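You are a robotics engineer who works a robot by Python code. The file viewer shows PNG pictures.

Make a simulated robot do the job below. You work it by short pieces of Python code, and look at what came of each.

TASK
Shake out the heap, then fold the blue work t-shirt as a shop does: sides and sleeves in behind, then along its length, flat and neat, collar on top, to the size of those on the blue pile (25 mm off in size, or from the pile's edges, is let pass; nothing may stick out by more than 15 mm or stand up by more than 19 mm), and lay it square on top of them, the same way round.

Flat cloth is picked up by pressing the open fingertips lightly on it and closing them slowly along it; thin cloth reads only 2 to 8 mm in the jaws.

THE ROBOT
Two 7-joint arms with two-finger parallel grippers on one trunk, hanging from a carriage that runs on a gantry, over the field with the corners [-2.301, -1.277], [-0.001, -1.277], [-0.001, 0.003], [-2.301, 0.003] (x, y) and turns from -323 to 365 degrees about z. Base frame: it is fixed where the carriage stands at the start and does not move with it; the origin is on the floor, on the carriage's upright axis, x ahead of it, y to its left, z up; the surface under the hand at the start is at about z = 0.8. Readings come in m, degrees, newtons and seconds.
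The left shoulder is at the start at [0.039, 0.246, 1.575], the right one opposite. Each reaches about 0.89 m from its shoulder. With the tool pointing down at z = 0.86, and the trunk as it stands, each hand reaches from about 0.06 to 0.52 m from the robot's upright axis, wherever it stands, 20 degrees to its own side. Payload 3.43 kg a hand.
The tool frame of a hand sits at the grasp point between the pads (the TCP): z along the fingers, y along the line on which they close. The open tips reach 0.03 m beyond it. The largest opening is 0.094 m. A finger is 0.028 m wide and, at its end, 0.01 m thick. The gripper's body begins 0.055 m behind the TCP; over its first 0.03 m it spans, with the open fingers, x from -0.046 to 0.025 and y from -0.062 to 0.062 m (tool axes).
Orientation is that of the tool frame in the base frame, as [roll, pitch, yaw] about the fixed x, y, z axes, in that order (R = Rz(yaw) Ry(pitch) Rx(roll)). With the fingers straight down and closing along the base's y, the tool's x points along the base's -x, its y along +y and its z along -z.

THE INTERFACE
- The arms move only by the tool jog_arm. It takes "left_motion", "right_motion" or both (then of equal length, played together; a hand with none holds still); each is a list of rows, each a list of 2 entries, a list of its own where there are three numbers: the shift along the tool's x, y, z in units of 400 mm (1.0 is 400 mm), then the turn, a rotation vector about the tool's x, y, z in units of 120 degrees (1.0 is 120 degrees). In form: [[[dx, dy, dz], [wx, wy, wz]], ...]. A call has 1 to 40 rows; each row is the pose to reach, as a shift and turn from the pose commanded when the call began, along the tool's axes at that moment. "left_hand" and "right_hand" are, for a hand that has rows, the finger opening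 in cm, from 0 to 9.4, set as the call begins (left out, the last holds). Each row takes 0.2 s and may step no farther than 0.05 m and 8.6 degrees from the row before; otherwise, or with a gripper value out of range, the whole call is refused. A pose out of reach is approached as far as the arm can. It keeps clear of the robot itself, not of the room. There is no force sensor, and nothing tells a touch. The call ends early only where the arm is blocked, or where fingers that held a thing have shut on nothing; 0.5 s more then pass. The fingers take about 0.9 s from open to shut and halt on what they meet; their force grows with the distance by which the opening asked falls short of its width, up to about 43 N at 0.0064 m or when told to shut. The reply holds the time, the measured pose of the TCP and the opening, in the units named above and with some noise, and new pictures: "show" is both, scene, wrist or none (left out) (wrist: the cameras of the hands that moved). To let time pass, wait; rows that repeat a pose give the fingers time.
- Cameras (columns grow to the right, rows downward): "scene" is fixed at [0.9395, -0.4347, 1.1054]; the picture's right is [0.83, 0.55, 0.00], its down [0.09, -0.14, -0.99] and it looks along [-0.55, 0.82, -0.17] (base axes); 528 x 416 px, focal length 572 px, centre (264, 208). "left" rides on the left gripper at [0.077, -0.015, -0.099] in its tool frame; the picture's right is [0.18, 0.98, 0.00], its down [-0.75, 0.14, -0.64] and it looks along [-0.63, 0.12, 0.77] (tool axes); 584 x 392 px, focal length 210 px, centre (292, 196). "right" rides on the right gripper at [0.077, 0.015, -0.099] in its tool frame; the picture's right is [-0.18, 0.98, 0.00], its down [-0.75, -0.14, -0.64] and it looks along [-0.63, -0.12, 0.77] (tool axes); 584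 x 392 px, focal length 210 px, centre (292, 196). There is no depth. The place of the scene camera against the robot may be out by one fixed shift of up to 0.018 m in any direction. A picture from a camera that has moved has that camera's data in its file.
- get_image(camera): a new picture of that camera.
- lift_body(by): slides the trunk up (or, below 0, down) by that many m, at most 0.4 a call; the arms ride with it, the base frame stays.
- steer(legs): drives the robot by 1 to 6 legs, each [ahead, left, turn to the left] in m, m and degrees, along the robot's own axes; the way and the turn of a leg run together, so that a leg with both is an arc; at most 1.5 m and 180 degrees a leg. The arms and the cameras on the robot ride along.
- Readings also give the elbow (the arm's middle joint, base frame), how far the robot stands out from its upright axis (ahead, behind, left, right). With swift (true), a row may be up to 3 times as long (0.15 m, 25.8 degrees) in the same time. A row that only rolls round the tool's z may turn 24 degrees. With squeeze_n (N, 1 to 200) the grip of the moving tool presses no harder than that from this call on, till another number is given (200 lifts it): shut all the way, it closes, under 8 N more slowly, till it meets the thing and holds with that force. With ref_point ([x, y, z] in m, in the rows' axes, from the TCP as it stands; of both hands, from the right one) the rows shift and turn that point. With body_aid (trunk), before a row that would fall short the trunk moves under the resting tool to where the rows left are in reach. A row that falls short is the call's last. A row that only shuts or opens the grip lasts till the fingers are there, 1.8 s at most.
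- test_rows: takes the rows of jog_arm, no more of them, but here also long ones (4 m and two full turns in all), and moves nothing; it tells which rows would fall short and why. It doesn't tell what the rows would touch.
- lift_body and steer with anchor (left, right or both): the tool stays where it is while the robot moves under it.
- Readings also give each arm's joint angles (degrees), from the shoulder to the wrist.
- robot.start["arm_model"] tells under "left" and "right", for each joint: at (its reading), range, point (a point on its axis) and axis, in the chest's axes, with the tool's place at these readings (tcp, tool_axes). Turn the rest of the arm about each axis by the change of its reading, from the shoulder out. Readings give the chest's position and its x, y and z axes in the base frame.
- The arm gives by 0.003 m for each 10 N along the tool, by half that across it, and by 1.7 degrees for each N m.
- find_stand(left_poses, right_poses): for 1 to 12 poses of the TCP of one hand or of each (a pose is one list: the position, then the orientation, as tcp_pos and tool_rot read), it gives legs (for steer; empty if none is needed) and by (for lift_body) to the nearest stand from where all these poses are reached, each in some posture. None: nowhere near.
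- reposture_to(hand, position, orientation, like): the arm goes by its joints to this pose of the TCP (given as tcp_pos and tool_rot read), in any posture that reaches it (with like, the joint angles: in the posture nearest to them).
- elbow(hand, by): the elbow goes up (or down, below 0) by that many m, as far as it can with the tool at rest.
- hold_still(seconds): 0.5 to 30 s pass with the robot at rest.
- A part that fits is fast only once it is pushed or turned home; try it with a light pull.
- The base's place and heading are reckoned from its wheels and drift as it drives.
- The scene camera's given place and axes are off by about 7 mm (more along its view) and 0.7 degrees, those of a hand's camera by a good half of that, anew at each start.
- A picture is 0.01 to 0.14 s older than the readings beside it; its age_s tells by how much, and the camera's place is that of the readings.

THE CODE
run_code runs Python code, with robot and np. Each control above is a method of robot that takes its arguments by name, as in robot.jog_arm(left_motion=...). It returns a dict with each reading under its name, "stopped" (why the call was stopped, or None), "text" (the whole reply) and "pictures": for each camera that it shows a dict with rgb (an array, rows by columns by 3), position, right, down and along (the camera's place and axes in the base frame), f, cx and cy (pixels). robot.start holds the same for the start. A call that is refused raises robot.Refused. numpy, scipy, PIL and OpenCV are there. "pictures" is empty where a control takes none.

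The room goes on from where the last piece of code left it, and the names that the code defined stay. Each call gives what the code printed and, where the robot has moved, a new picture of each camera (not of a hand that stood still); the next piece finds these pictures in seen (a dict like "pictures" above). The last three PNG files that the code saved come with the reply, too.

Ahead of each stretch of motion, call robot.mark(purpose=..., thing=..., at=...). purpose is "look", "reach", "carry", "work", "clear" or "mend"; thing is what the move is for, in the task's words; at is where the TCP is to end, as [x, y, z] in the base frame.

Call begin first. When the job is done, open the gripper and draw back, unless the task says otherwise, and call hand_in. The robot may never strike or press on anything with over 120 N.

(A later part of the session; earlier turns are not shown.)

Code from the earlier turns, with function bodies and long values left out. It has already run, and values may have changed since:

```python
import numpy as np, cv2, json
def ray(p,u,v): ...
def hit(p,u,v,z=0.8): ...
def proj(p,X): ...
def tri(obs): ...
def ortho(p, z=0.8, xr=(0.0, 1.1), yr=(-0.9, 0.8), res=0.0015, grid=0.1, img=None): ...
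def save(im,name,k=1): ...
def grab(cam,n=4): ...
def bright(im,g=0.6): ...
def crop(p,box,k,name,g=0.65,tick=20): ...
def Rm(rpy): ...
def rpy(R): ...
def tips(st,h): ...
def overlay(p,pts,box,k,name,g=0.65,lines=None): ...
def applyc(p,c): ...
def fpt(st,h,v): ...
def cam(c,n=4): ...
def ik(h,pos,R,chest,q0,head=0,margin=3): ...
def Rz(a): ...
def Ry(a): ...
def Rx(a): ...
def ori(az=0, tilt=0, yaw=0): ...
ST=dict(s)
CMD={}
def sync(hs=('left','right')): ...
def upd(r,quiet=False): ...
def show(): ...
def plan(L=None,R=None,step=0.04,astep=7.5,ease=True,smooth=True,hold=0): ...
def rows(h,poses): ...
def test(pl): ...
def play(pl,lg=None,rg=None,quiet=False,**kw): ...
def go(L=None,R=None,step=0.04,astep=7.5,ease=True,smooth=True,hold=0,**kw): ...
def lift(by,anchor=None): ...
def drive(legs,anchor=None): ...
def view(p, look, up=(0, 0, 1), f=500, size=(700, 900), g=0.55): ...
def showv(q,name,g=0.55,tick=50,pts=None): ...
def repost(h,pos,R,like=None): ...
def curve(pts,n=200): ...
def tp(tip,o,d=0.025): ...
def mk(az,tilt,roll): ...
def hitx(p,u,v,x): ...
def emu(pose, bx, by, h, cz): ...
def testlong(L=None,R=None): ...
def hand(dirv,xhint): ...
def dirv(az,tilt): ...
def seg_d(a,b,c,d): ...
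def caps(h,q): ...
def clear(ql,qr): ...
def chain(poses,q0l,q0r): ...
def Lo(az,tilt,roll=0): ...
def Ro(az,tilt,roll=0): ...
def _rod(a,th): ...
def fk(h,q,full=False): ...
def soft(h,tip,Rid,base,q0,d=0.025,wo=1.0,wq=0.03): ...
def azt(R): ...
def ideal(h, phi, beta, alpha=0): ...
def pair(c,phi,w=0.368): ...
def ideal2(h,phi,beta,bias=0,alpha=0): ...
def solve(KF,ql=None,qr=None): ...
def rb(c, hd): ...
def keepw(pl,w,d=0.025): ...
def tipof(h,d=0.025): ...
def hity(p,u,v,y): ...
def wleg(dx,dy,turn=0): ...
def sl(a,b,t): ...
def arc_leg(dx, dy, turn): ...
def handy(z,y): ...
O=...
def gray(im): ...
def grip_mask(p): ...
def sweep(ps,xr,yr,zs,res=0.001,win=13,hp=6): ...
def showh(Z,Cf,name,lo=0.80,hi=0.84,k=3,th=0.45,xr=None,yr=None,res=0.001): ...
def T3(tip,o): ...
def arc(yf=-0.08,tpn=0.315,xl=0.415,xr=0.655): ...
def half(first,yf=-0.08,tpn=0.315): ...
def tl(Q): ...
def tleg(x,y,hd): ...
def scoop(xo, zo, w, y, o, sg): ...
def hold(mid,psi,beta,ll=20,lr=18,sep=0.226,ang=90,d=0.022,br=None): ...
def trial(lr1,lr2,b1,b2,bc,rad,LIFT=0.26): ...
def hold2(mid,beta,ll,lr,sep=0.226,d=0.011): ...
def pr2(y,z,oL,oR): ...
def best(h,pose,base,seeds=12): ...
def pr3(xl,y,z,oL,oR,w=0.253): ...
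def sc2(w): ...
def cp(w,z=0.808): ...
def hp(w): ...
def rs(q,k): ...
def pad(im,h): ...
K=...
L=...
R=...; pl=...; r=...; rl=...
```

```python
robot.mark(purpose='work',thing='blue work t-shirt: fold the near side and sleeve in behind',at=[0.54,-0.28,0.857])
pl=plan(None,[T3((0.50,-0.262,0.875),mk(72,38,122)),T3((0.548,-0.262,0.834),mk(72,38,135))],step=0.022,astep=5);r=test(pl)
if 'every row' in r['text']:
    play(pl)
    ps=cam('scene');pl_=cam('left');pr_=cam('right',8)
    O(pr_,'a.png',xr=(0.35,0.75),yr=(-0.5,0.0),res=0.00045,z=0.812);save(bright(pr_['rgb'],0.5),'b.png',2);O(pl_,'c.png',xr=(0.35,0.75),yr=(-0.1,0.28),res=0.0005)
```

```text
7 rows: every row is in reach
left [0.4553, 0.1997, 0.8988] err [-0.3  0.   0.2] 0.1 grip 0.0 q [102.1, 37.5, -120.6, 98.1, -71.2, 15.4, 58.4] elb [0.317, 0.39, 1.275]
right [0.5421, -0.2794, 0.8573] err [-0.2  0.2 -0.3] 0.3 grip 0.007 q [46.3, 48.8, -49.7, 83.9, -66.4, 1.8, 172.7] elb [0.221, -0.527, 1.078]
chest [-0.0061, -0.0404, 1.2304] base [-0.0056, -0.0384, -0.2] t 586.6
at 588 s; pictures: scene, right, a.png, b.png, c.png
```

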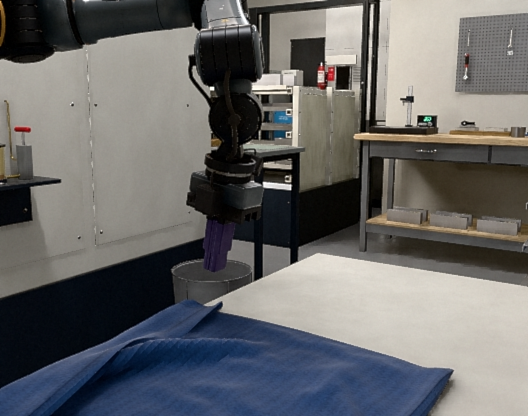

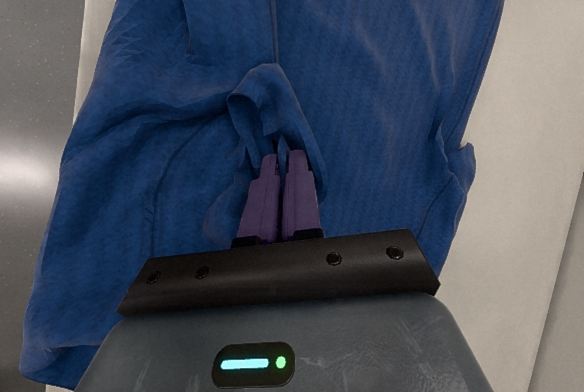

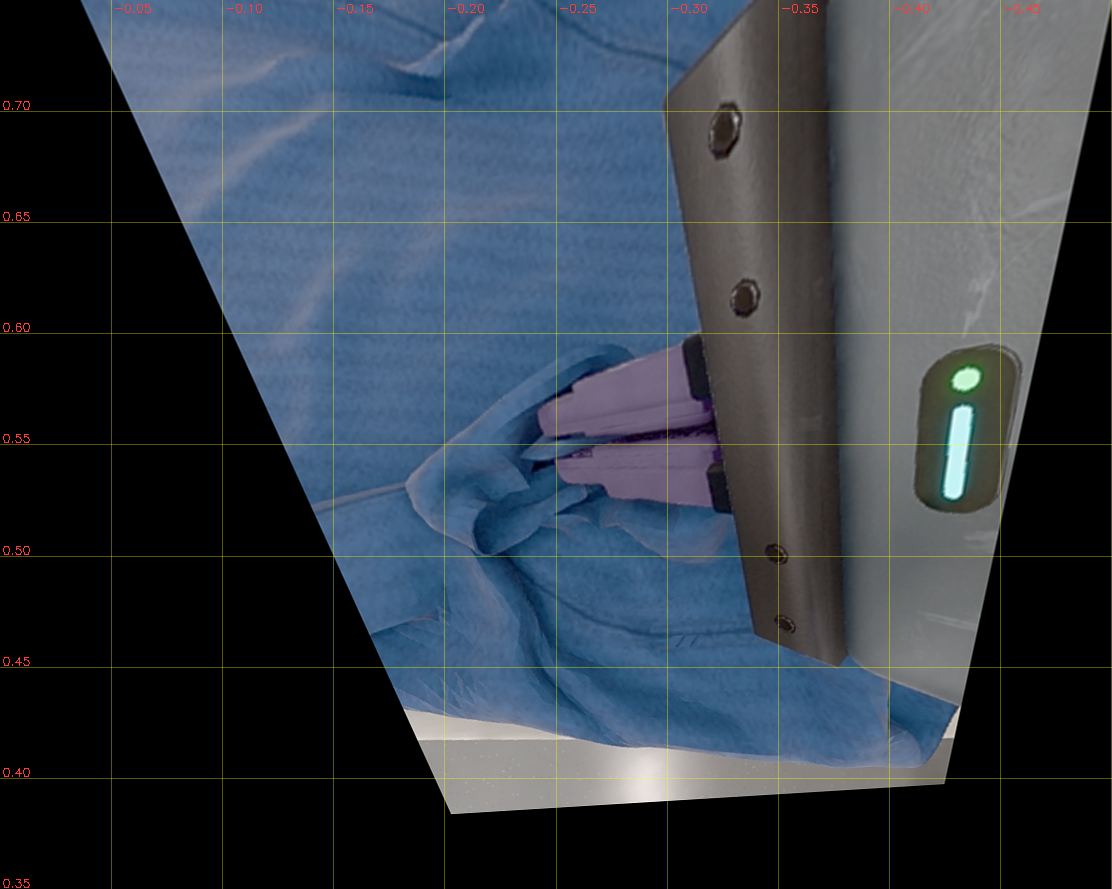

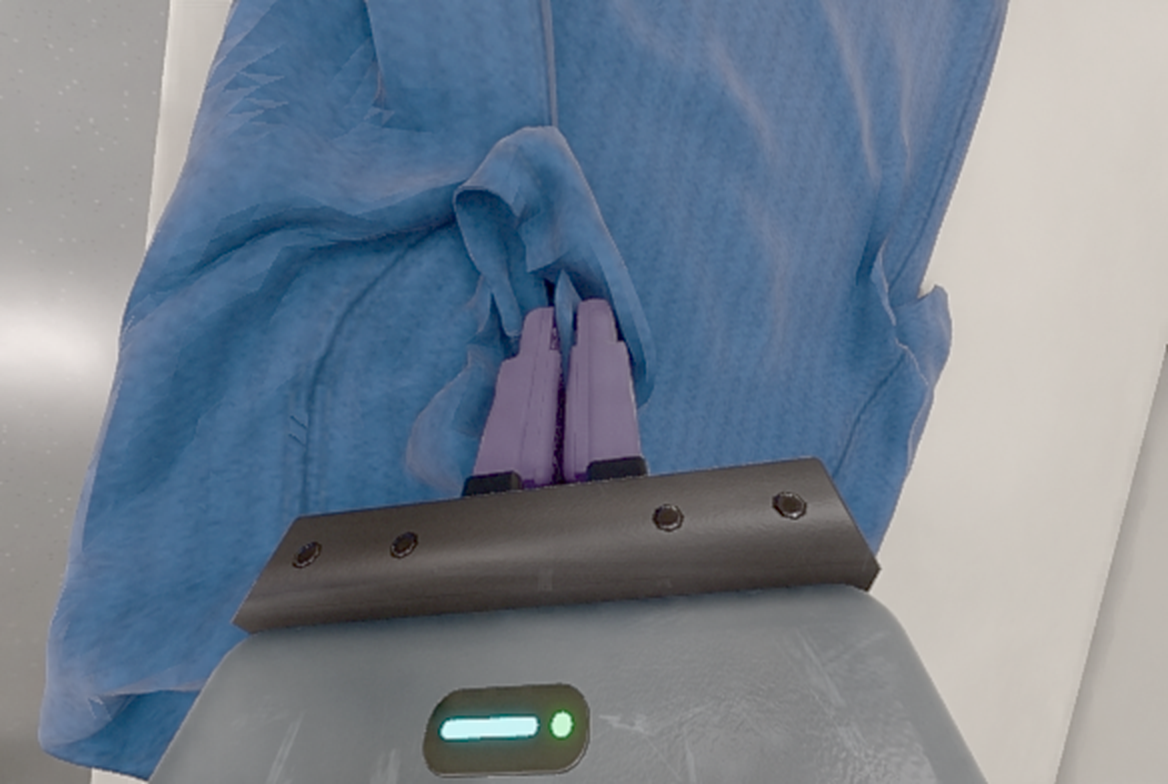

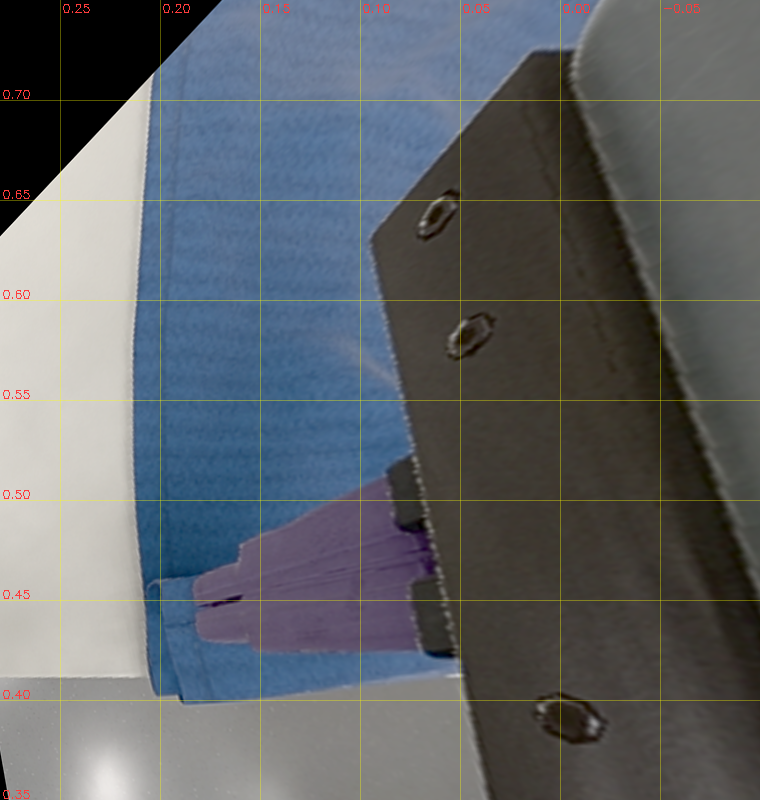

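```python
robot.mark(purpose='clear',thing='blue work t-shirt: near sleeve',at=[0.63,-0.31,0.98])
pl=plan(None,[T3((0.59,-0.268,0.836),mk(72,36,122)),T3((0.635,-0.275,0.842),mk(70,32,105)),T3((0.65,-0.29,0.90),mk(65,22,70)),T3((0.63,-0.32,0.96),ori(30,6,40))],step=0.025,astep=8);r=test(pl)
if 'every row' in r['text']:
    go(None,[(None,None)],hold=2,rg=2.8,quiet=True)
    play(pl)
    ps=cam('scene');P80=pr_=cam('right',8)
    O(pr_,'a.png',xr=(0.35,0.85),yr=(-0.5,0.1),res=0.00055,z=0.812);save(bright(pr_['rgb'],0.5),'b.png',2)
```

```text
15 rows: every row is in reach
left [0.4561, 0.1997, 0.8987] err [0.5 0.  0.1] 0.1 grip 0.0 q [102.2, 37.5, -120.6, 98.0, -71.2, 15.4, 58.4] elb [0.317, 0.39, 1.275]
right [0.6273, -0.3221, 0.9895] err [ 0.  -0.5 -0.3] 0.3 grip 0.0282 q [104.9, 30.0, -116.2, 65.8, -72.1, 18.9, 86.4] elb [0.333, -0.433, 1.296]
chest [-0.0058, -0.0405, 1.23] base [-0.0056, -0.0384, -0.2] t 592.9
at 593 s; pictures: scene, right, a.png, b.png
```

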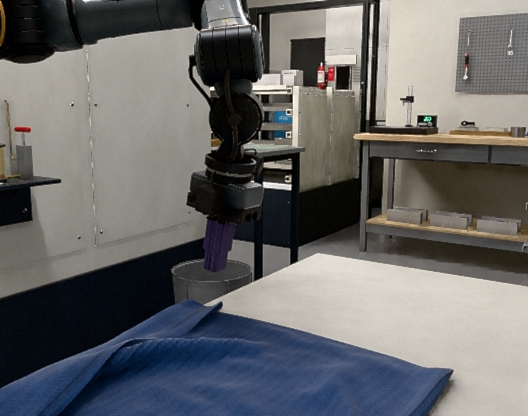

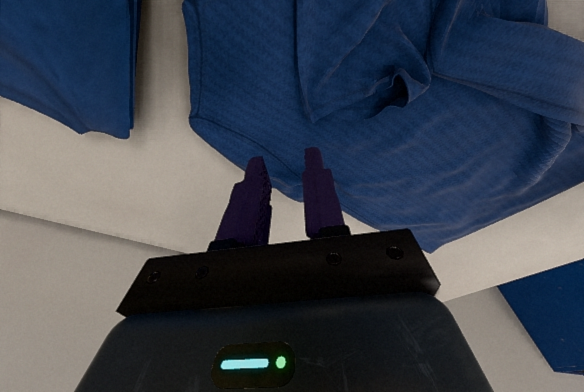

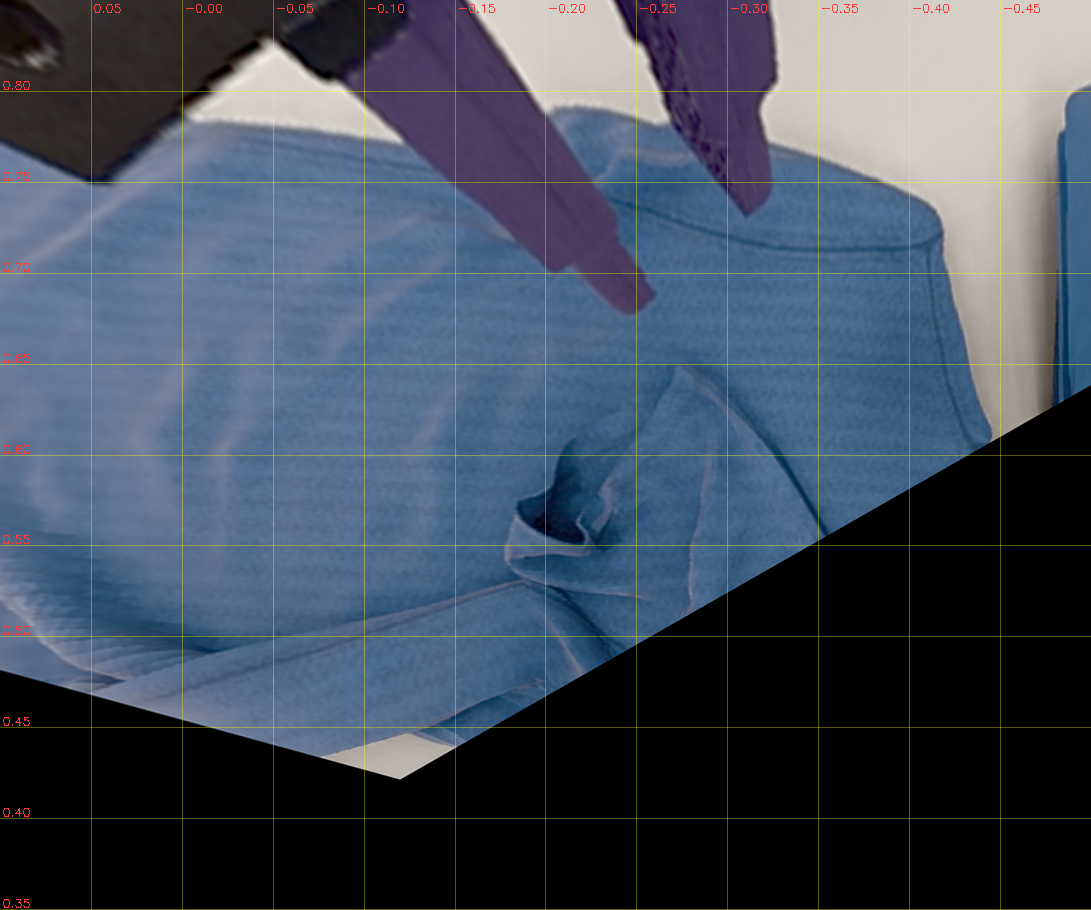

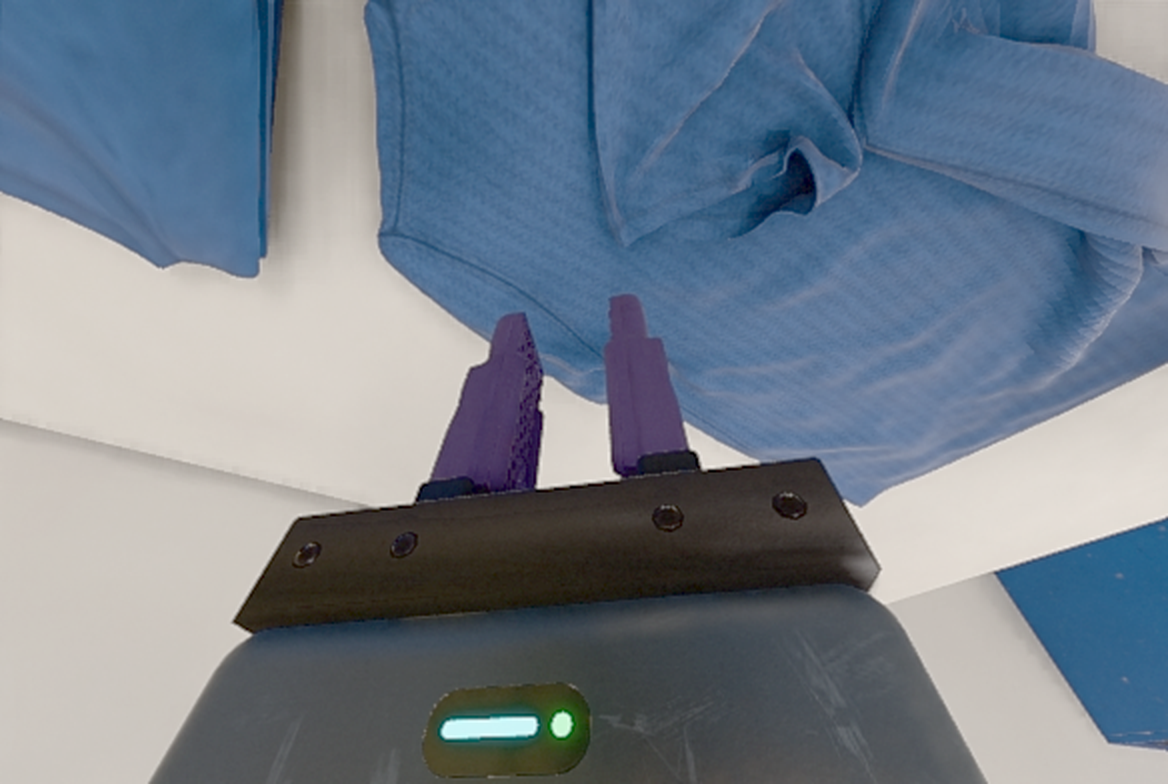

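```python
robot.mark(purpose='mend',thing='blue work t-shirt: hem corner of the near flap',at=[0.455,0.186,0.84])
oL=ori(180,10,-90)
def hp(w): return scoop(0.449+w/2,0.8072,w,0.186,oL,-1)
go([T3((0.449,0.188,0.85),oL),hp(0.046)],None,step=0.02,lg=4.6,hold=1,quiet=True)
pl_=cam('left');save(bright(pl_['rgb'],0.5)[:270],'a.png',2)
go([hp(0.024)],None,hold=1,lg=2.4,quiet=True)
go([hp(0.004)],None,hold=3,lg=0)
pl_=cam('left');save(bright(pl_['rgb'],0.5)[:270],'b.png',2)
```

```text
left [0.4542, 0.1849, 0.8385] err [-0.  -1.1  1.4] 0.1 grip 0.0024 q [94.8, 34.0, -121.3, 93.9, -66.5, 10.6, 58.8] elb [0.331, 0.372, 1.238]
right [0.6272, -0.3223, 0.9895] err [-0.1 -0.7 -0.3] 0.2 grip 0.0282 q [104.9, 30.2, -116.1, 65.9, -72.1, 18.8, 86.5] elb [0.333, -0.433, 1.296]
chest [-0.0059, -0.0403, 1.2301] base [-0.0056, -0.0384, -0.2] t 596.4
at 596 s; pictures: scene, left, a.png, b.png
```

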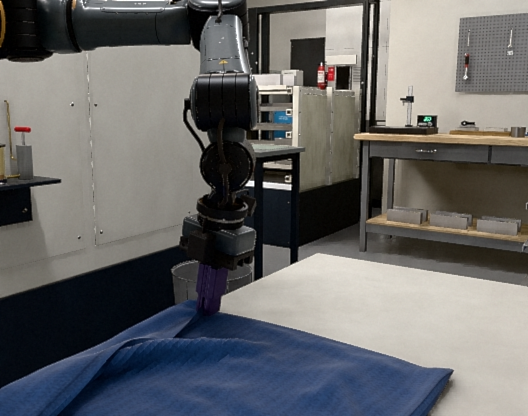

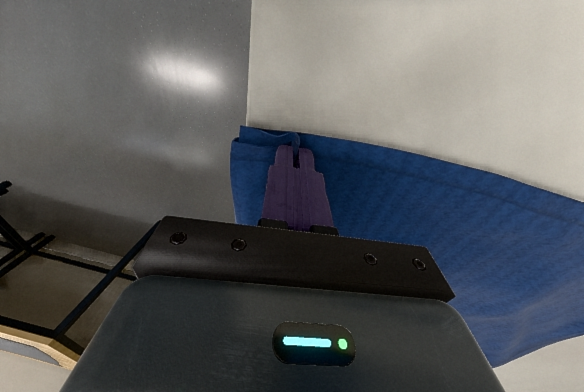

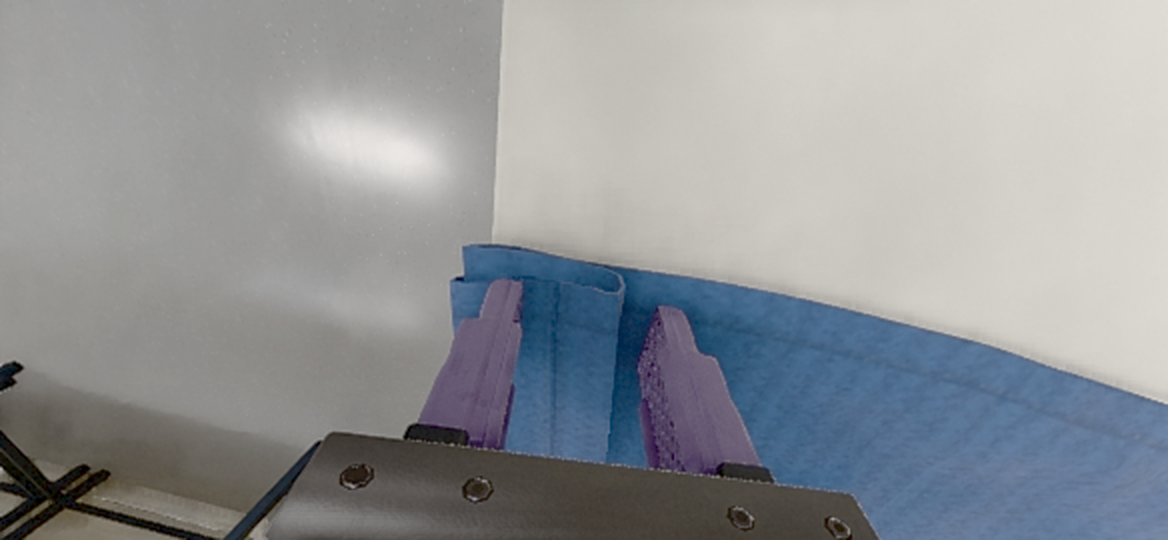

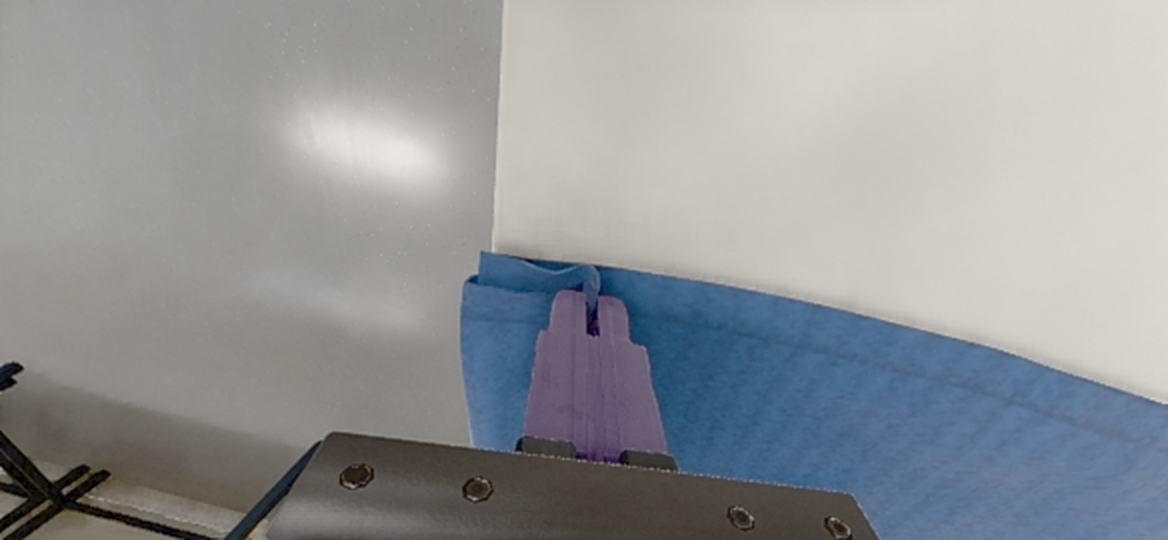

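```python
robot.mark(purpose='work',thing='blue work t-shirt: fold the near side in behind',at=[0.52,0.195,0.846])
go([T3((0.455,0.192,0.845),ori(180,10,-90)),T3((0.475,0.197,0.858),ori(180,14,-90)),T3((0.513,0.196,0.820),ori(180,24,-90))],None,step=0.018,astep=5)
ps=cam('scene');pl_=cam('left');pr_=cam('right')
O(pl_,'a.png',xr=(0.35,0.65),yr=(0.0,0.28),res=0.0004);crop(ps,(0,220,528,416),2.4,'b.png',g=0.5);O(pr_,'c.png',xr=(0.35,0.85),yr=(-0.35,0.25),res=0.0006,z=0.812)
```

```text
left [0.525, 0.1961, 0.8478] err [-0.2  0.1  0.4] 0.4 grip 0.0022 q [91.3, 14.0, -130.4, 53.4, -77.5, 39.3, 35.3] elb [0.37, 0.263, 1.219]
right [0.6271, -0.3221, 0.9894] err [-0.2 -0.5 -0.4] 0.2 grip 0.0282 q [104.8, 30.2, -116.1, 65.9, -72.0, 18.7, 86.6] elb [0.333, -0.433, 1.296]
chest [-0.006, -0.0403, 1.2313] base [-0.0057, -0.0384, -0.2] t 598.7
at 599 s; pictures: scene, left, a.png, b.png, c.png
```

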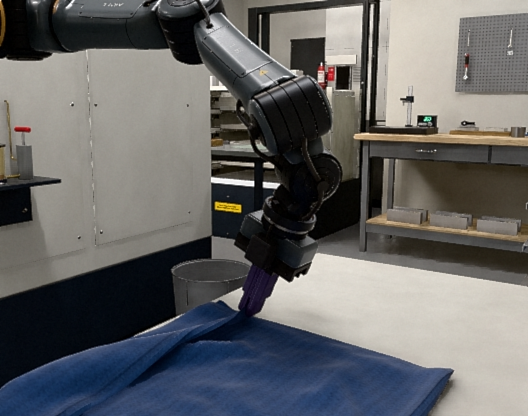

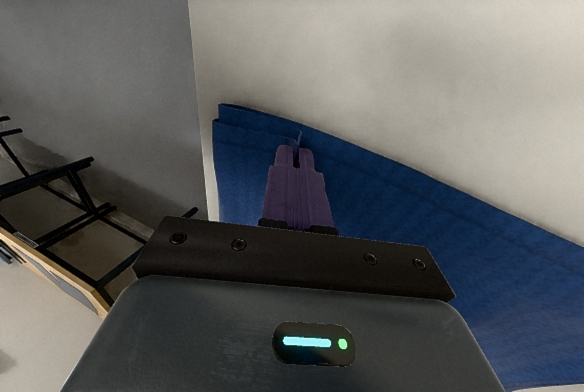

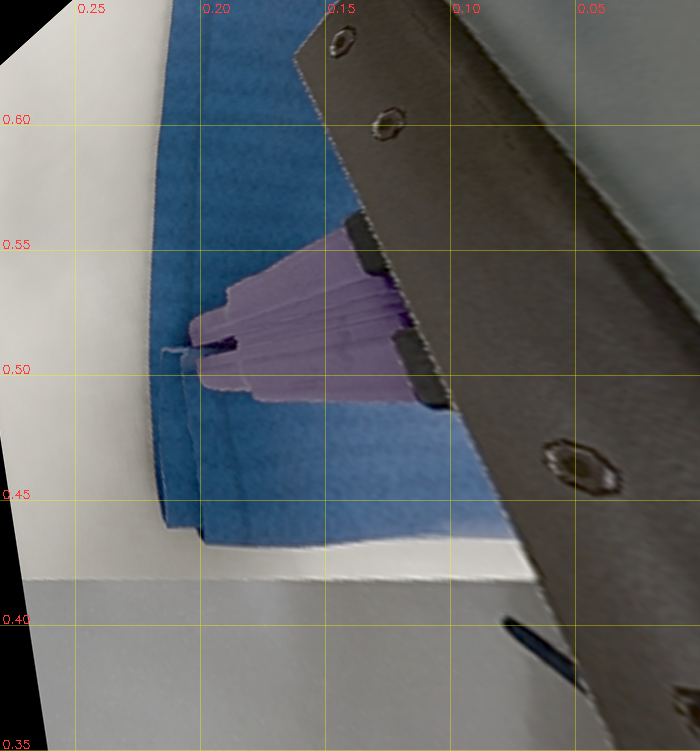

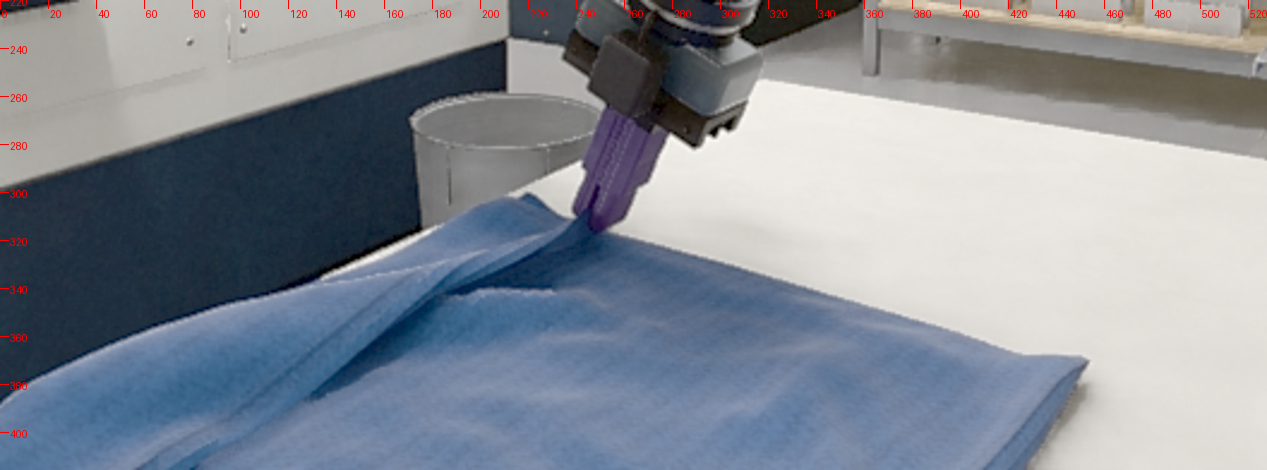

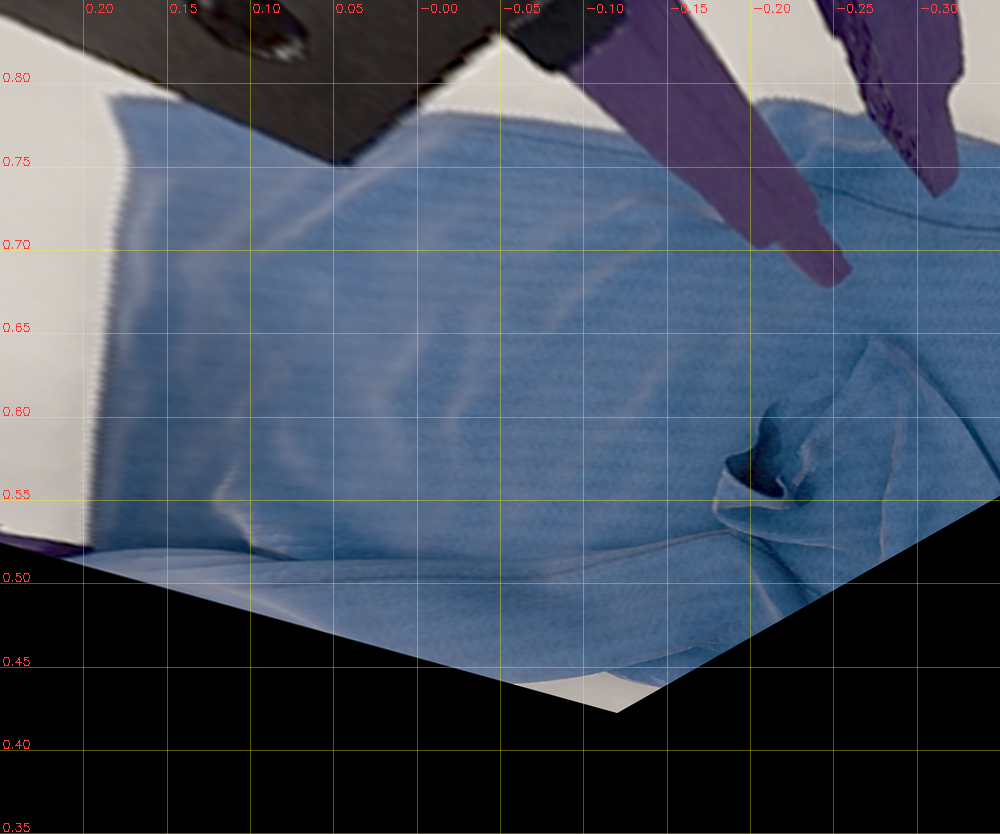

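```python
def sil(p,u,v0=240,v1=416):
    c=p['rgb'][v0:v1,u].astype(float);m=(c[:,2]>1.35*c[:,0]+8)&(c[:,2]>55)
    for i in range(len(m)-4):
        if m[i:i+4].all(): return v0+i
ps=cam('scene',8)
for u in range(4,240,18):
    v=sil(ps,u)
    if v: print(u,v,hitx(ps,u+.5,v,0.455),hitx(ps,u+.5,v,0.48)[1:])
crop(ps,(0,280,260,416),5,'a.png',g=0.5)
```

```text
4 385 [ 0.455 -0.134  0.834] [-0.149  0.848]
22 374 [ 0.455 -0.115  0.837] [-0.131  0.851]
40 368 [ 0.455 -0.094  0.836] [-0.112  0.849]
58 361 [ 0.455 -0.073  0.835] [-0.091  0.848]
76 354 [ 0.455 -0.05   0.834] [-0.069  0.847]
94 349 [ 0.455 -0.025  0.83 ] [-0.046  0.844]
112 344 [0.455 0.001 0.827] [-0.021  0.841]
130 340 [0.455 0.029 0.822] [0.005 0.836]
148 333 [0.455 0.06  0.82 ] [0.034 0.835]
166 326 [0.455 0.092 0.818] [0.065 0.833]
184 314 [0.455 0.128 0.824] [0.099 0.838]
202 305 [0.455 0.166 0.825] [0.135 0.839]
220 305 [0.455 0.207 0.812] [0.174 0.827]
238 340 [0.455 0.253 0.742] [0.217 0.761]
at 599 s; pictures: a.png
```

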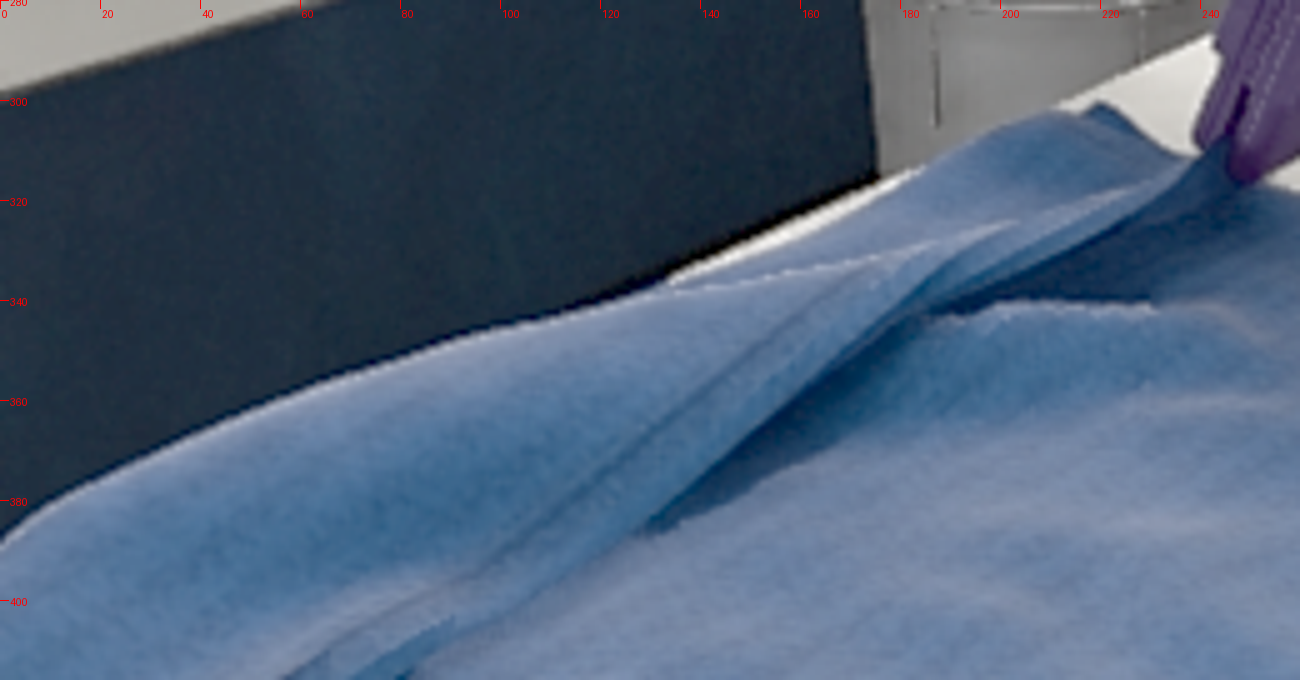

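```python
robot.mark(purpose='clear',thing='blue work t-shirt',at=[0.47,0.03,1.05])
tL=tipof('left',0.03);oL=CMD['left'][1]
L=[T3(tL+[0.022,0,0.012],oL),T3(tL+[0.04,-0.005,0.07],ori(180,14,-85)),T3((0.47,0.03,1.02),ori(0,10,-20))]
pl=plan(L,None,step=0.035,astep=8);r=test(pl)
if 'every row' in r['text']:
    go([(None,None)],None,hold=2,lg=3.0,quiet=True)
    play(pl)
    P90=pl_=cam('left',8)
    O(pl_,'a.png',xr=(0.35,0.85),yr=(-0.5,0.25),res=0.0006,z=0.812)
```

```text
13 rows: every row is in reach
left [0.4644, 0.0293, 1.0502] err [-0.4 -0.7  0.7] 0.2 grip 0.0304 q [119.1, 20.2, -110.8, 109.0, -71.0, 12.4, 157.9] elb [0.327, 0.294, 1.381]
right [0.6272, -0.3223, 0.9895] err [-0.1 -0.7 -0.3] 0.2 grip 0.0282 q [104.8, 30.1, -116.1, 65.8, -72.0, 18.7, 86.5] elb [0.333, -0.433, 1.296]
chest [-0.006, -0.0404, 1.2307] base [-0.0056, -0.0384, -0.2] t 603.0
at 603 s; pictures: scene, left, a.png
```

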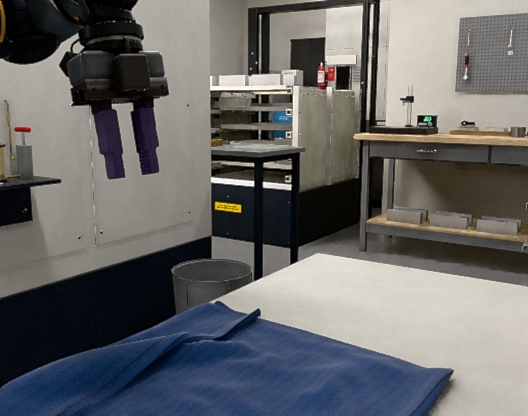

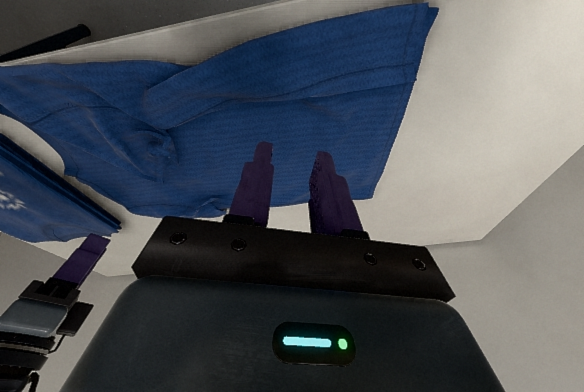

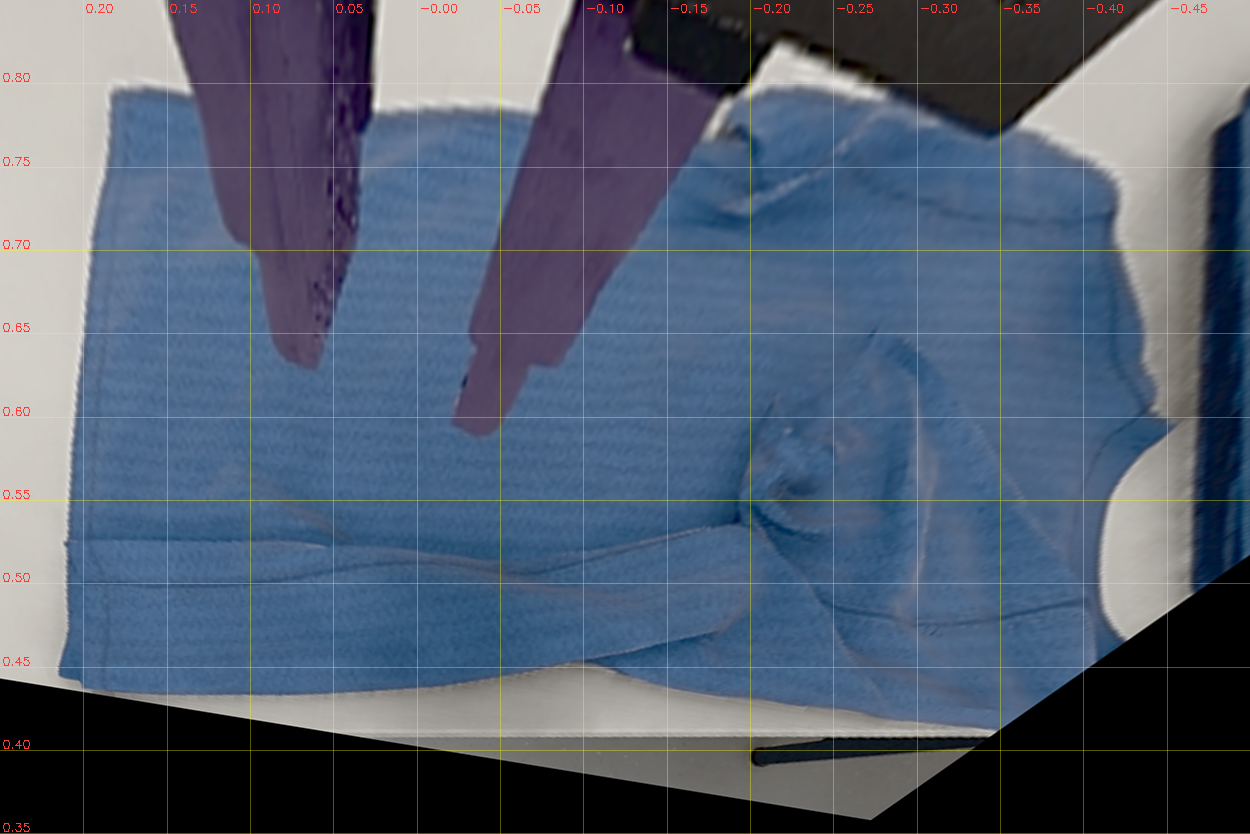

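```python
robot.mark(purpose='reach',thing='blue work t-shirt: far side',at=[0.74,-0.05,0.84])
drive([tleg(-0.006,-0.03,10)],'right')
P91=cam('left',8)
xr,yr=(0.40,0.62),(-0.30,0.2)
Z,Cf=sweep([P90,P91],xr,yr,np.arange(0.80,0.86,0.001),win=13)
showh(Z,Cf,'a.png',hi=0.85,k=3,th=0.35)
O(P91,'b.png',xr=xr,yr=yr,res=0.001/3,z=0.82,g=0.5)
```

```text
left [0.4447, 0.1191, 1.0502] err [0. 0. 0.] 0.0 grip 0.0304 q [119.1, 20.3, -110.8, 108.9, -71.0, 12.5, 157.7] elb [0.263, 0.356, 1.38]
right [0.6257, -0.324, 0.9893] err [0. 0. 0.] 0.0 grip 0.0282 q [107.4, 50.0, -114.7, 79.4, -74.8, 12.0, 89.4] elb [0.345, -0.465, 1.29]
chest [-0.0066, -0.0315, 1.2307] base [-0.0086, -0.0308, 10.2] t 605.1
at 605 s; pictures: scene, left, a.png, b.png
```

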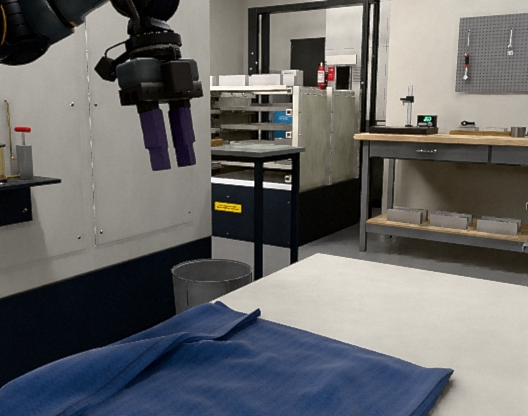

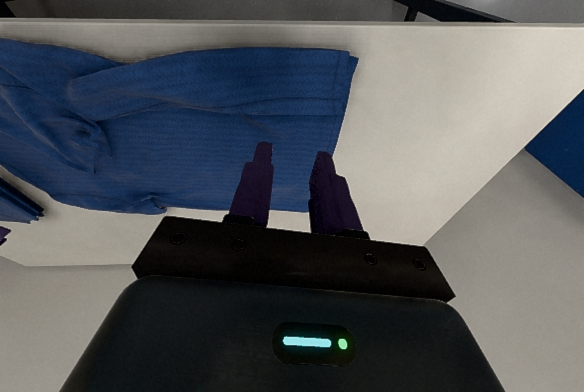

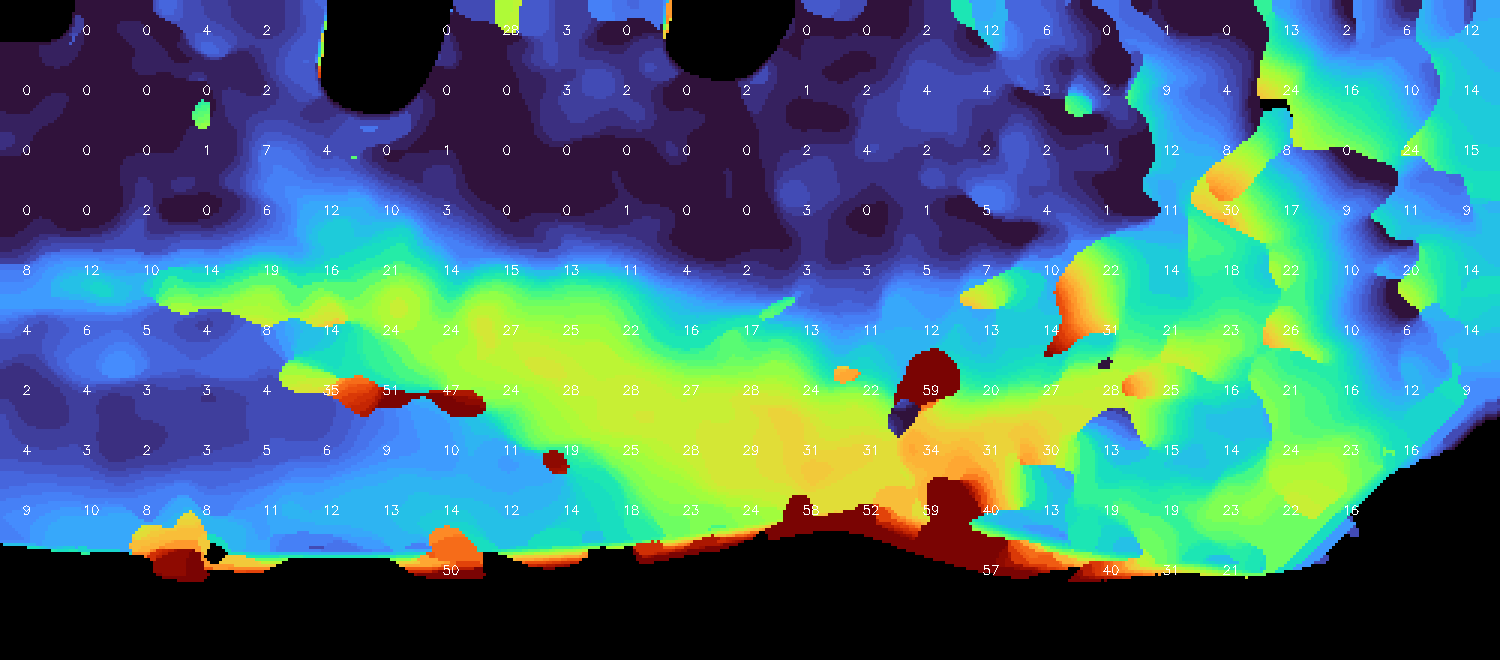

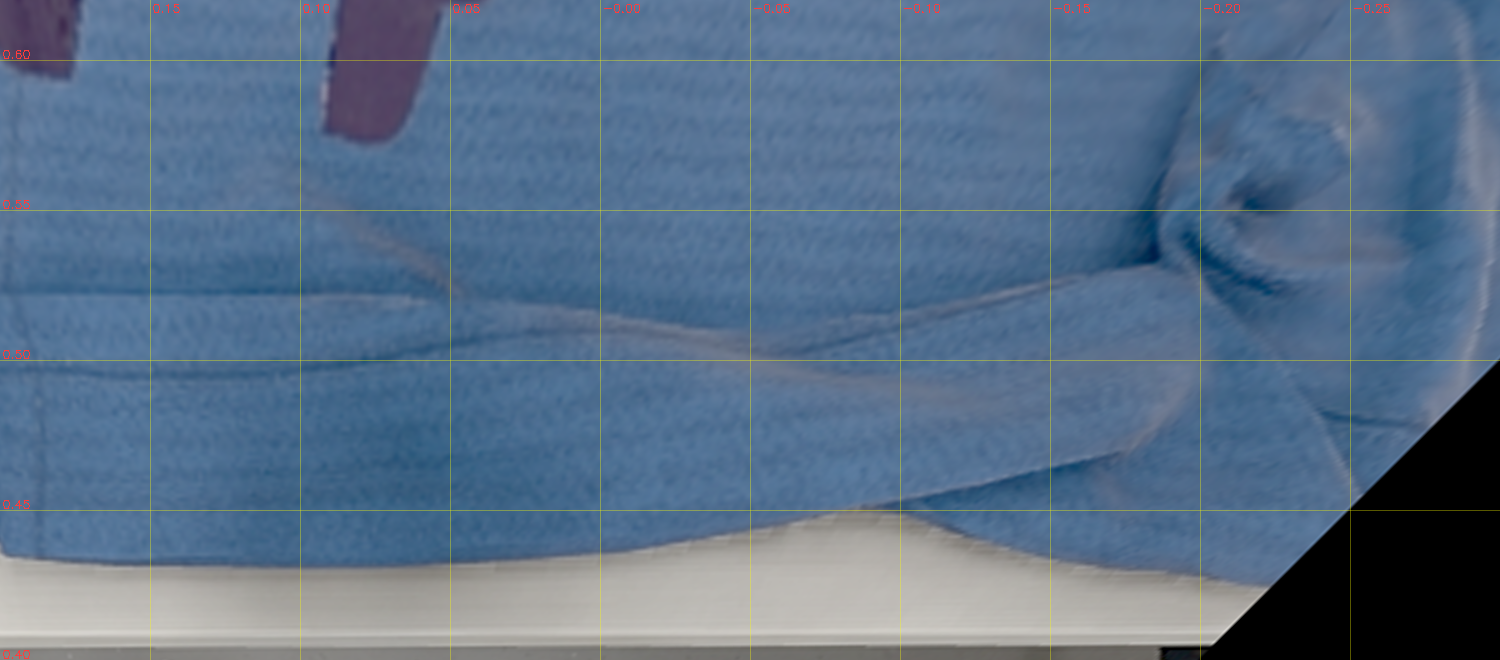

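```python
drive([tleg(-0.006,-0.008,46)])
oR=ori(0,0,90)
pl=plan(None,[T3((0.72,0.0,0.92),oR),T3((0.737,-0.06,0.87),oR)],step=0.035);r=test(pl)
if 'every row' in r['text']:
    play(pl,rg=3.6)
    P92=pr_=cam('right',8)
    O(pr_,'a.png',xr=(0.6,0.86),yr=(-0.18,0.1),res=0.0003,z=0.805,g=0.5,grid=0.02)
```

```text
left [0.2764, 0.3747, 1.0501] err [0. 0. 0.] 0.0 grip 0.0304 q [119.1, 20.3, -110.8, 108.9, -71.0, 12.5, 157.7] elb [-0.009, 0.464, 1.38]
right [0.6804, 0.1181, 0.9893] err [0. 0. 0.] 0.0 grip 0.0282 q [107.4, 49.9, -114.7, 79.4, -74.8, 12.0, 89.4] elb [0.533, -0.159, 1.2901]
chest [-0.0046, -0.0091, 1.2307] base [-0.003, -0.0065, 45.4] t 607.3
8 rows: every row is in reach
left [0.2765, 0.3751, 1.0502] err [0.1 0.4 0.1] 0.1 grip 0.0304 q [119.1, 20.3, -110.8, 108.9, -71.0, 12.5, 157.7] elb [-0.009, 0.464, 1.38]
right [0.7375, -0.06, 0.9001] err [0.5 0.  0.1] 0.2 grip 0.0361 q [103.6, 63.8, -124.8, 72.7, -69.9, 12.4, 54.4] elb [0.527, -0.238, 1.254]
chest [-0.0044, -0.0089, 1.2306] base [-0.003, -0.0064, 45.4] t 609.2
at 609 s; pictures: scene, right, left, a.png
```

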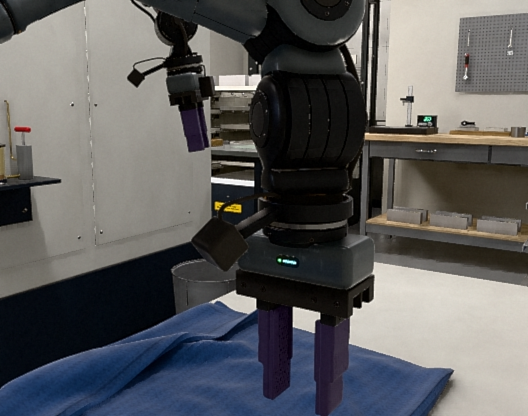

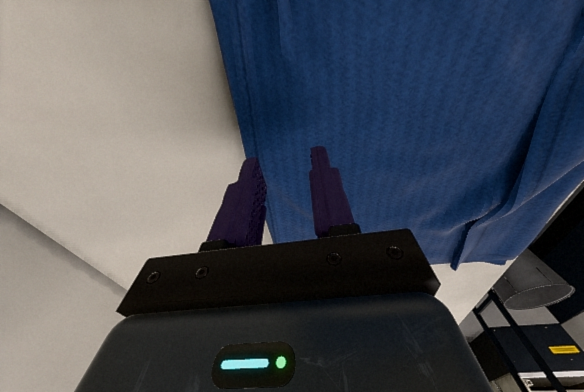

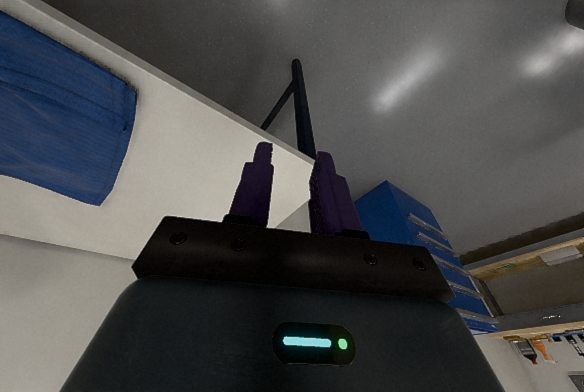

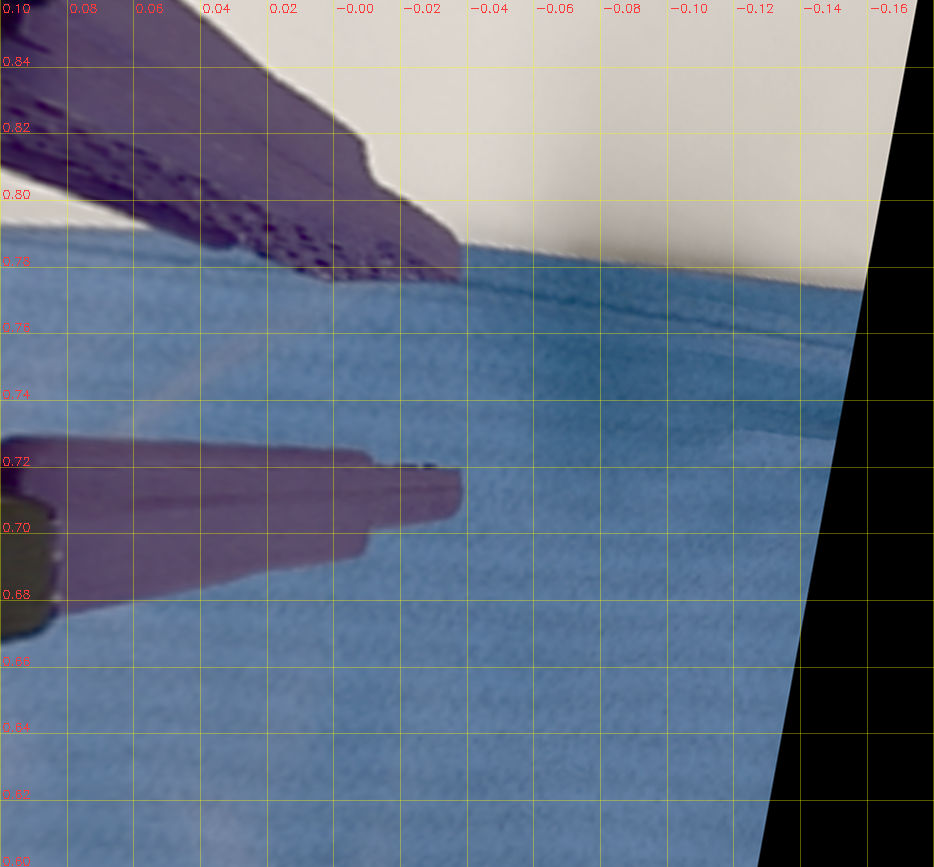

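```python
robot.mark(purpose='mend',thing='blue work t-shirt: draw the ridge out of the back',at=[0.737,-0.05,0.834])
go(None,[T3((0.737,-0.05,0.8037),oR)],step=0.02,quiet=True)
go(None,[(None,None)],hold=1,rg=1.8,quiet=True)
go(None,[(None,None)],hold=3,rg=0,quiet=True);print(ST['right_grip_width'],ST['right_tcp_pos'])
if ST['right_grip_width']>0.0006:
    go(None,[T3((0.747,-0.05,0.825),oR),T3((0.776,-0.048,0.835),oR)],step=0.012)
ps=cam('scene',8);pr_=cam('right',8)
crop(ps,(0,240,528,416),2.4,'a.png',g=0.5);O(pr_,'b.png',xr=(0.4,0.86),yr=(-0.18,0.25),res=0.0005,z=0.805,g=0.5);save(bright(pr_['rgb'],0.5)[:270],'c.png',2)
```

```text
0.0022 [0.7369, -0.0492, 0.8342]
left [0.2764, 0.3751, 1.0502] err [0.  0.4 0.1] 0.0 grip 0.0304 q [119.1, 20.2, -110.8, 108.9, -71.0, 12.5, 157.7] elb [-0.009, 0.463, 1.38]
right [0.7757, -0.047, 0.865] err [-0.3  1.   0. ] 0.2 grip 0.0022 q [94.6, 54.6, -124.4, 55.6, -65.2, 19.1, 49.6] elb [0.538, -0.183, 1.23]
chest [-0.0045, -0.0089, 1.2306] base [-0.003, -0.0064, 45.4] t 616.0
at 616 s; pictures: scene, right, a.png, b.png, c.png
```

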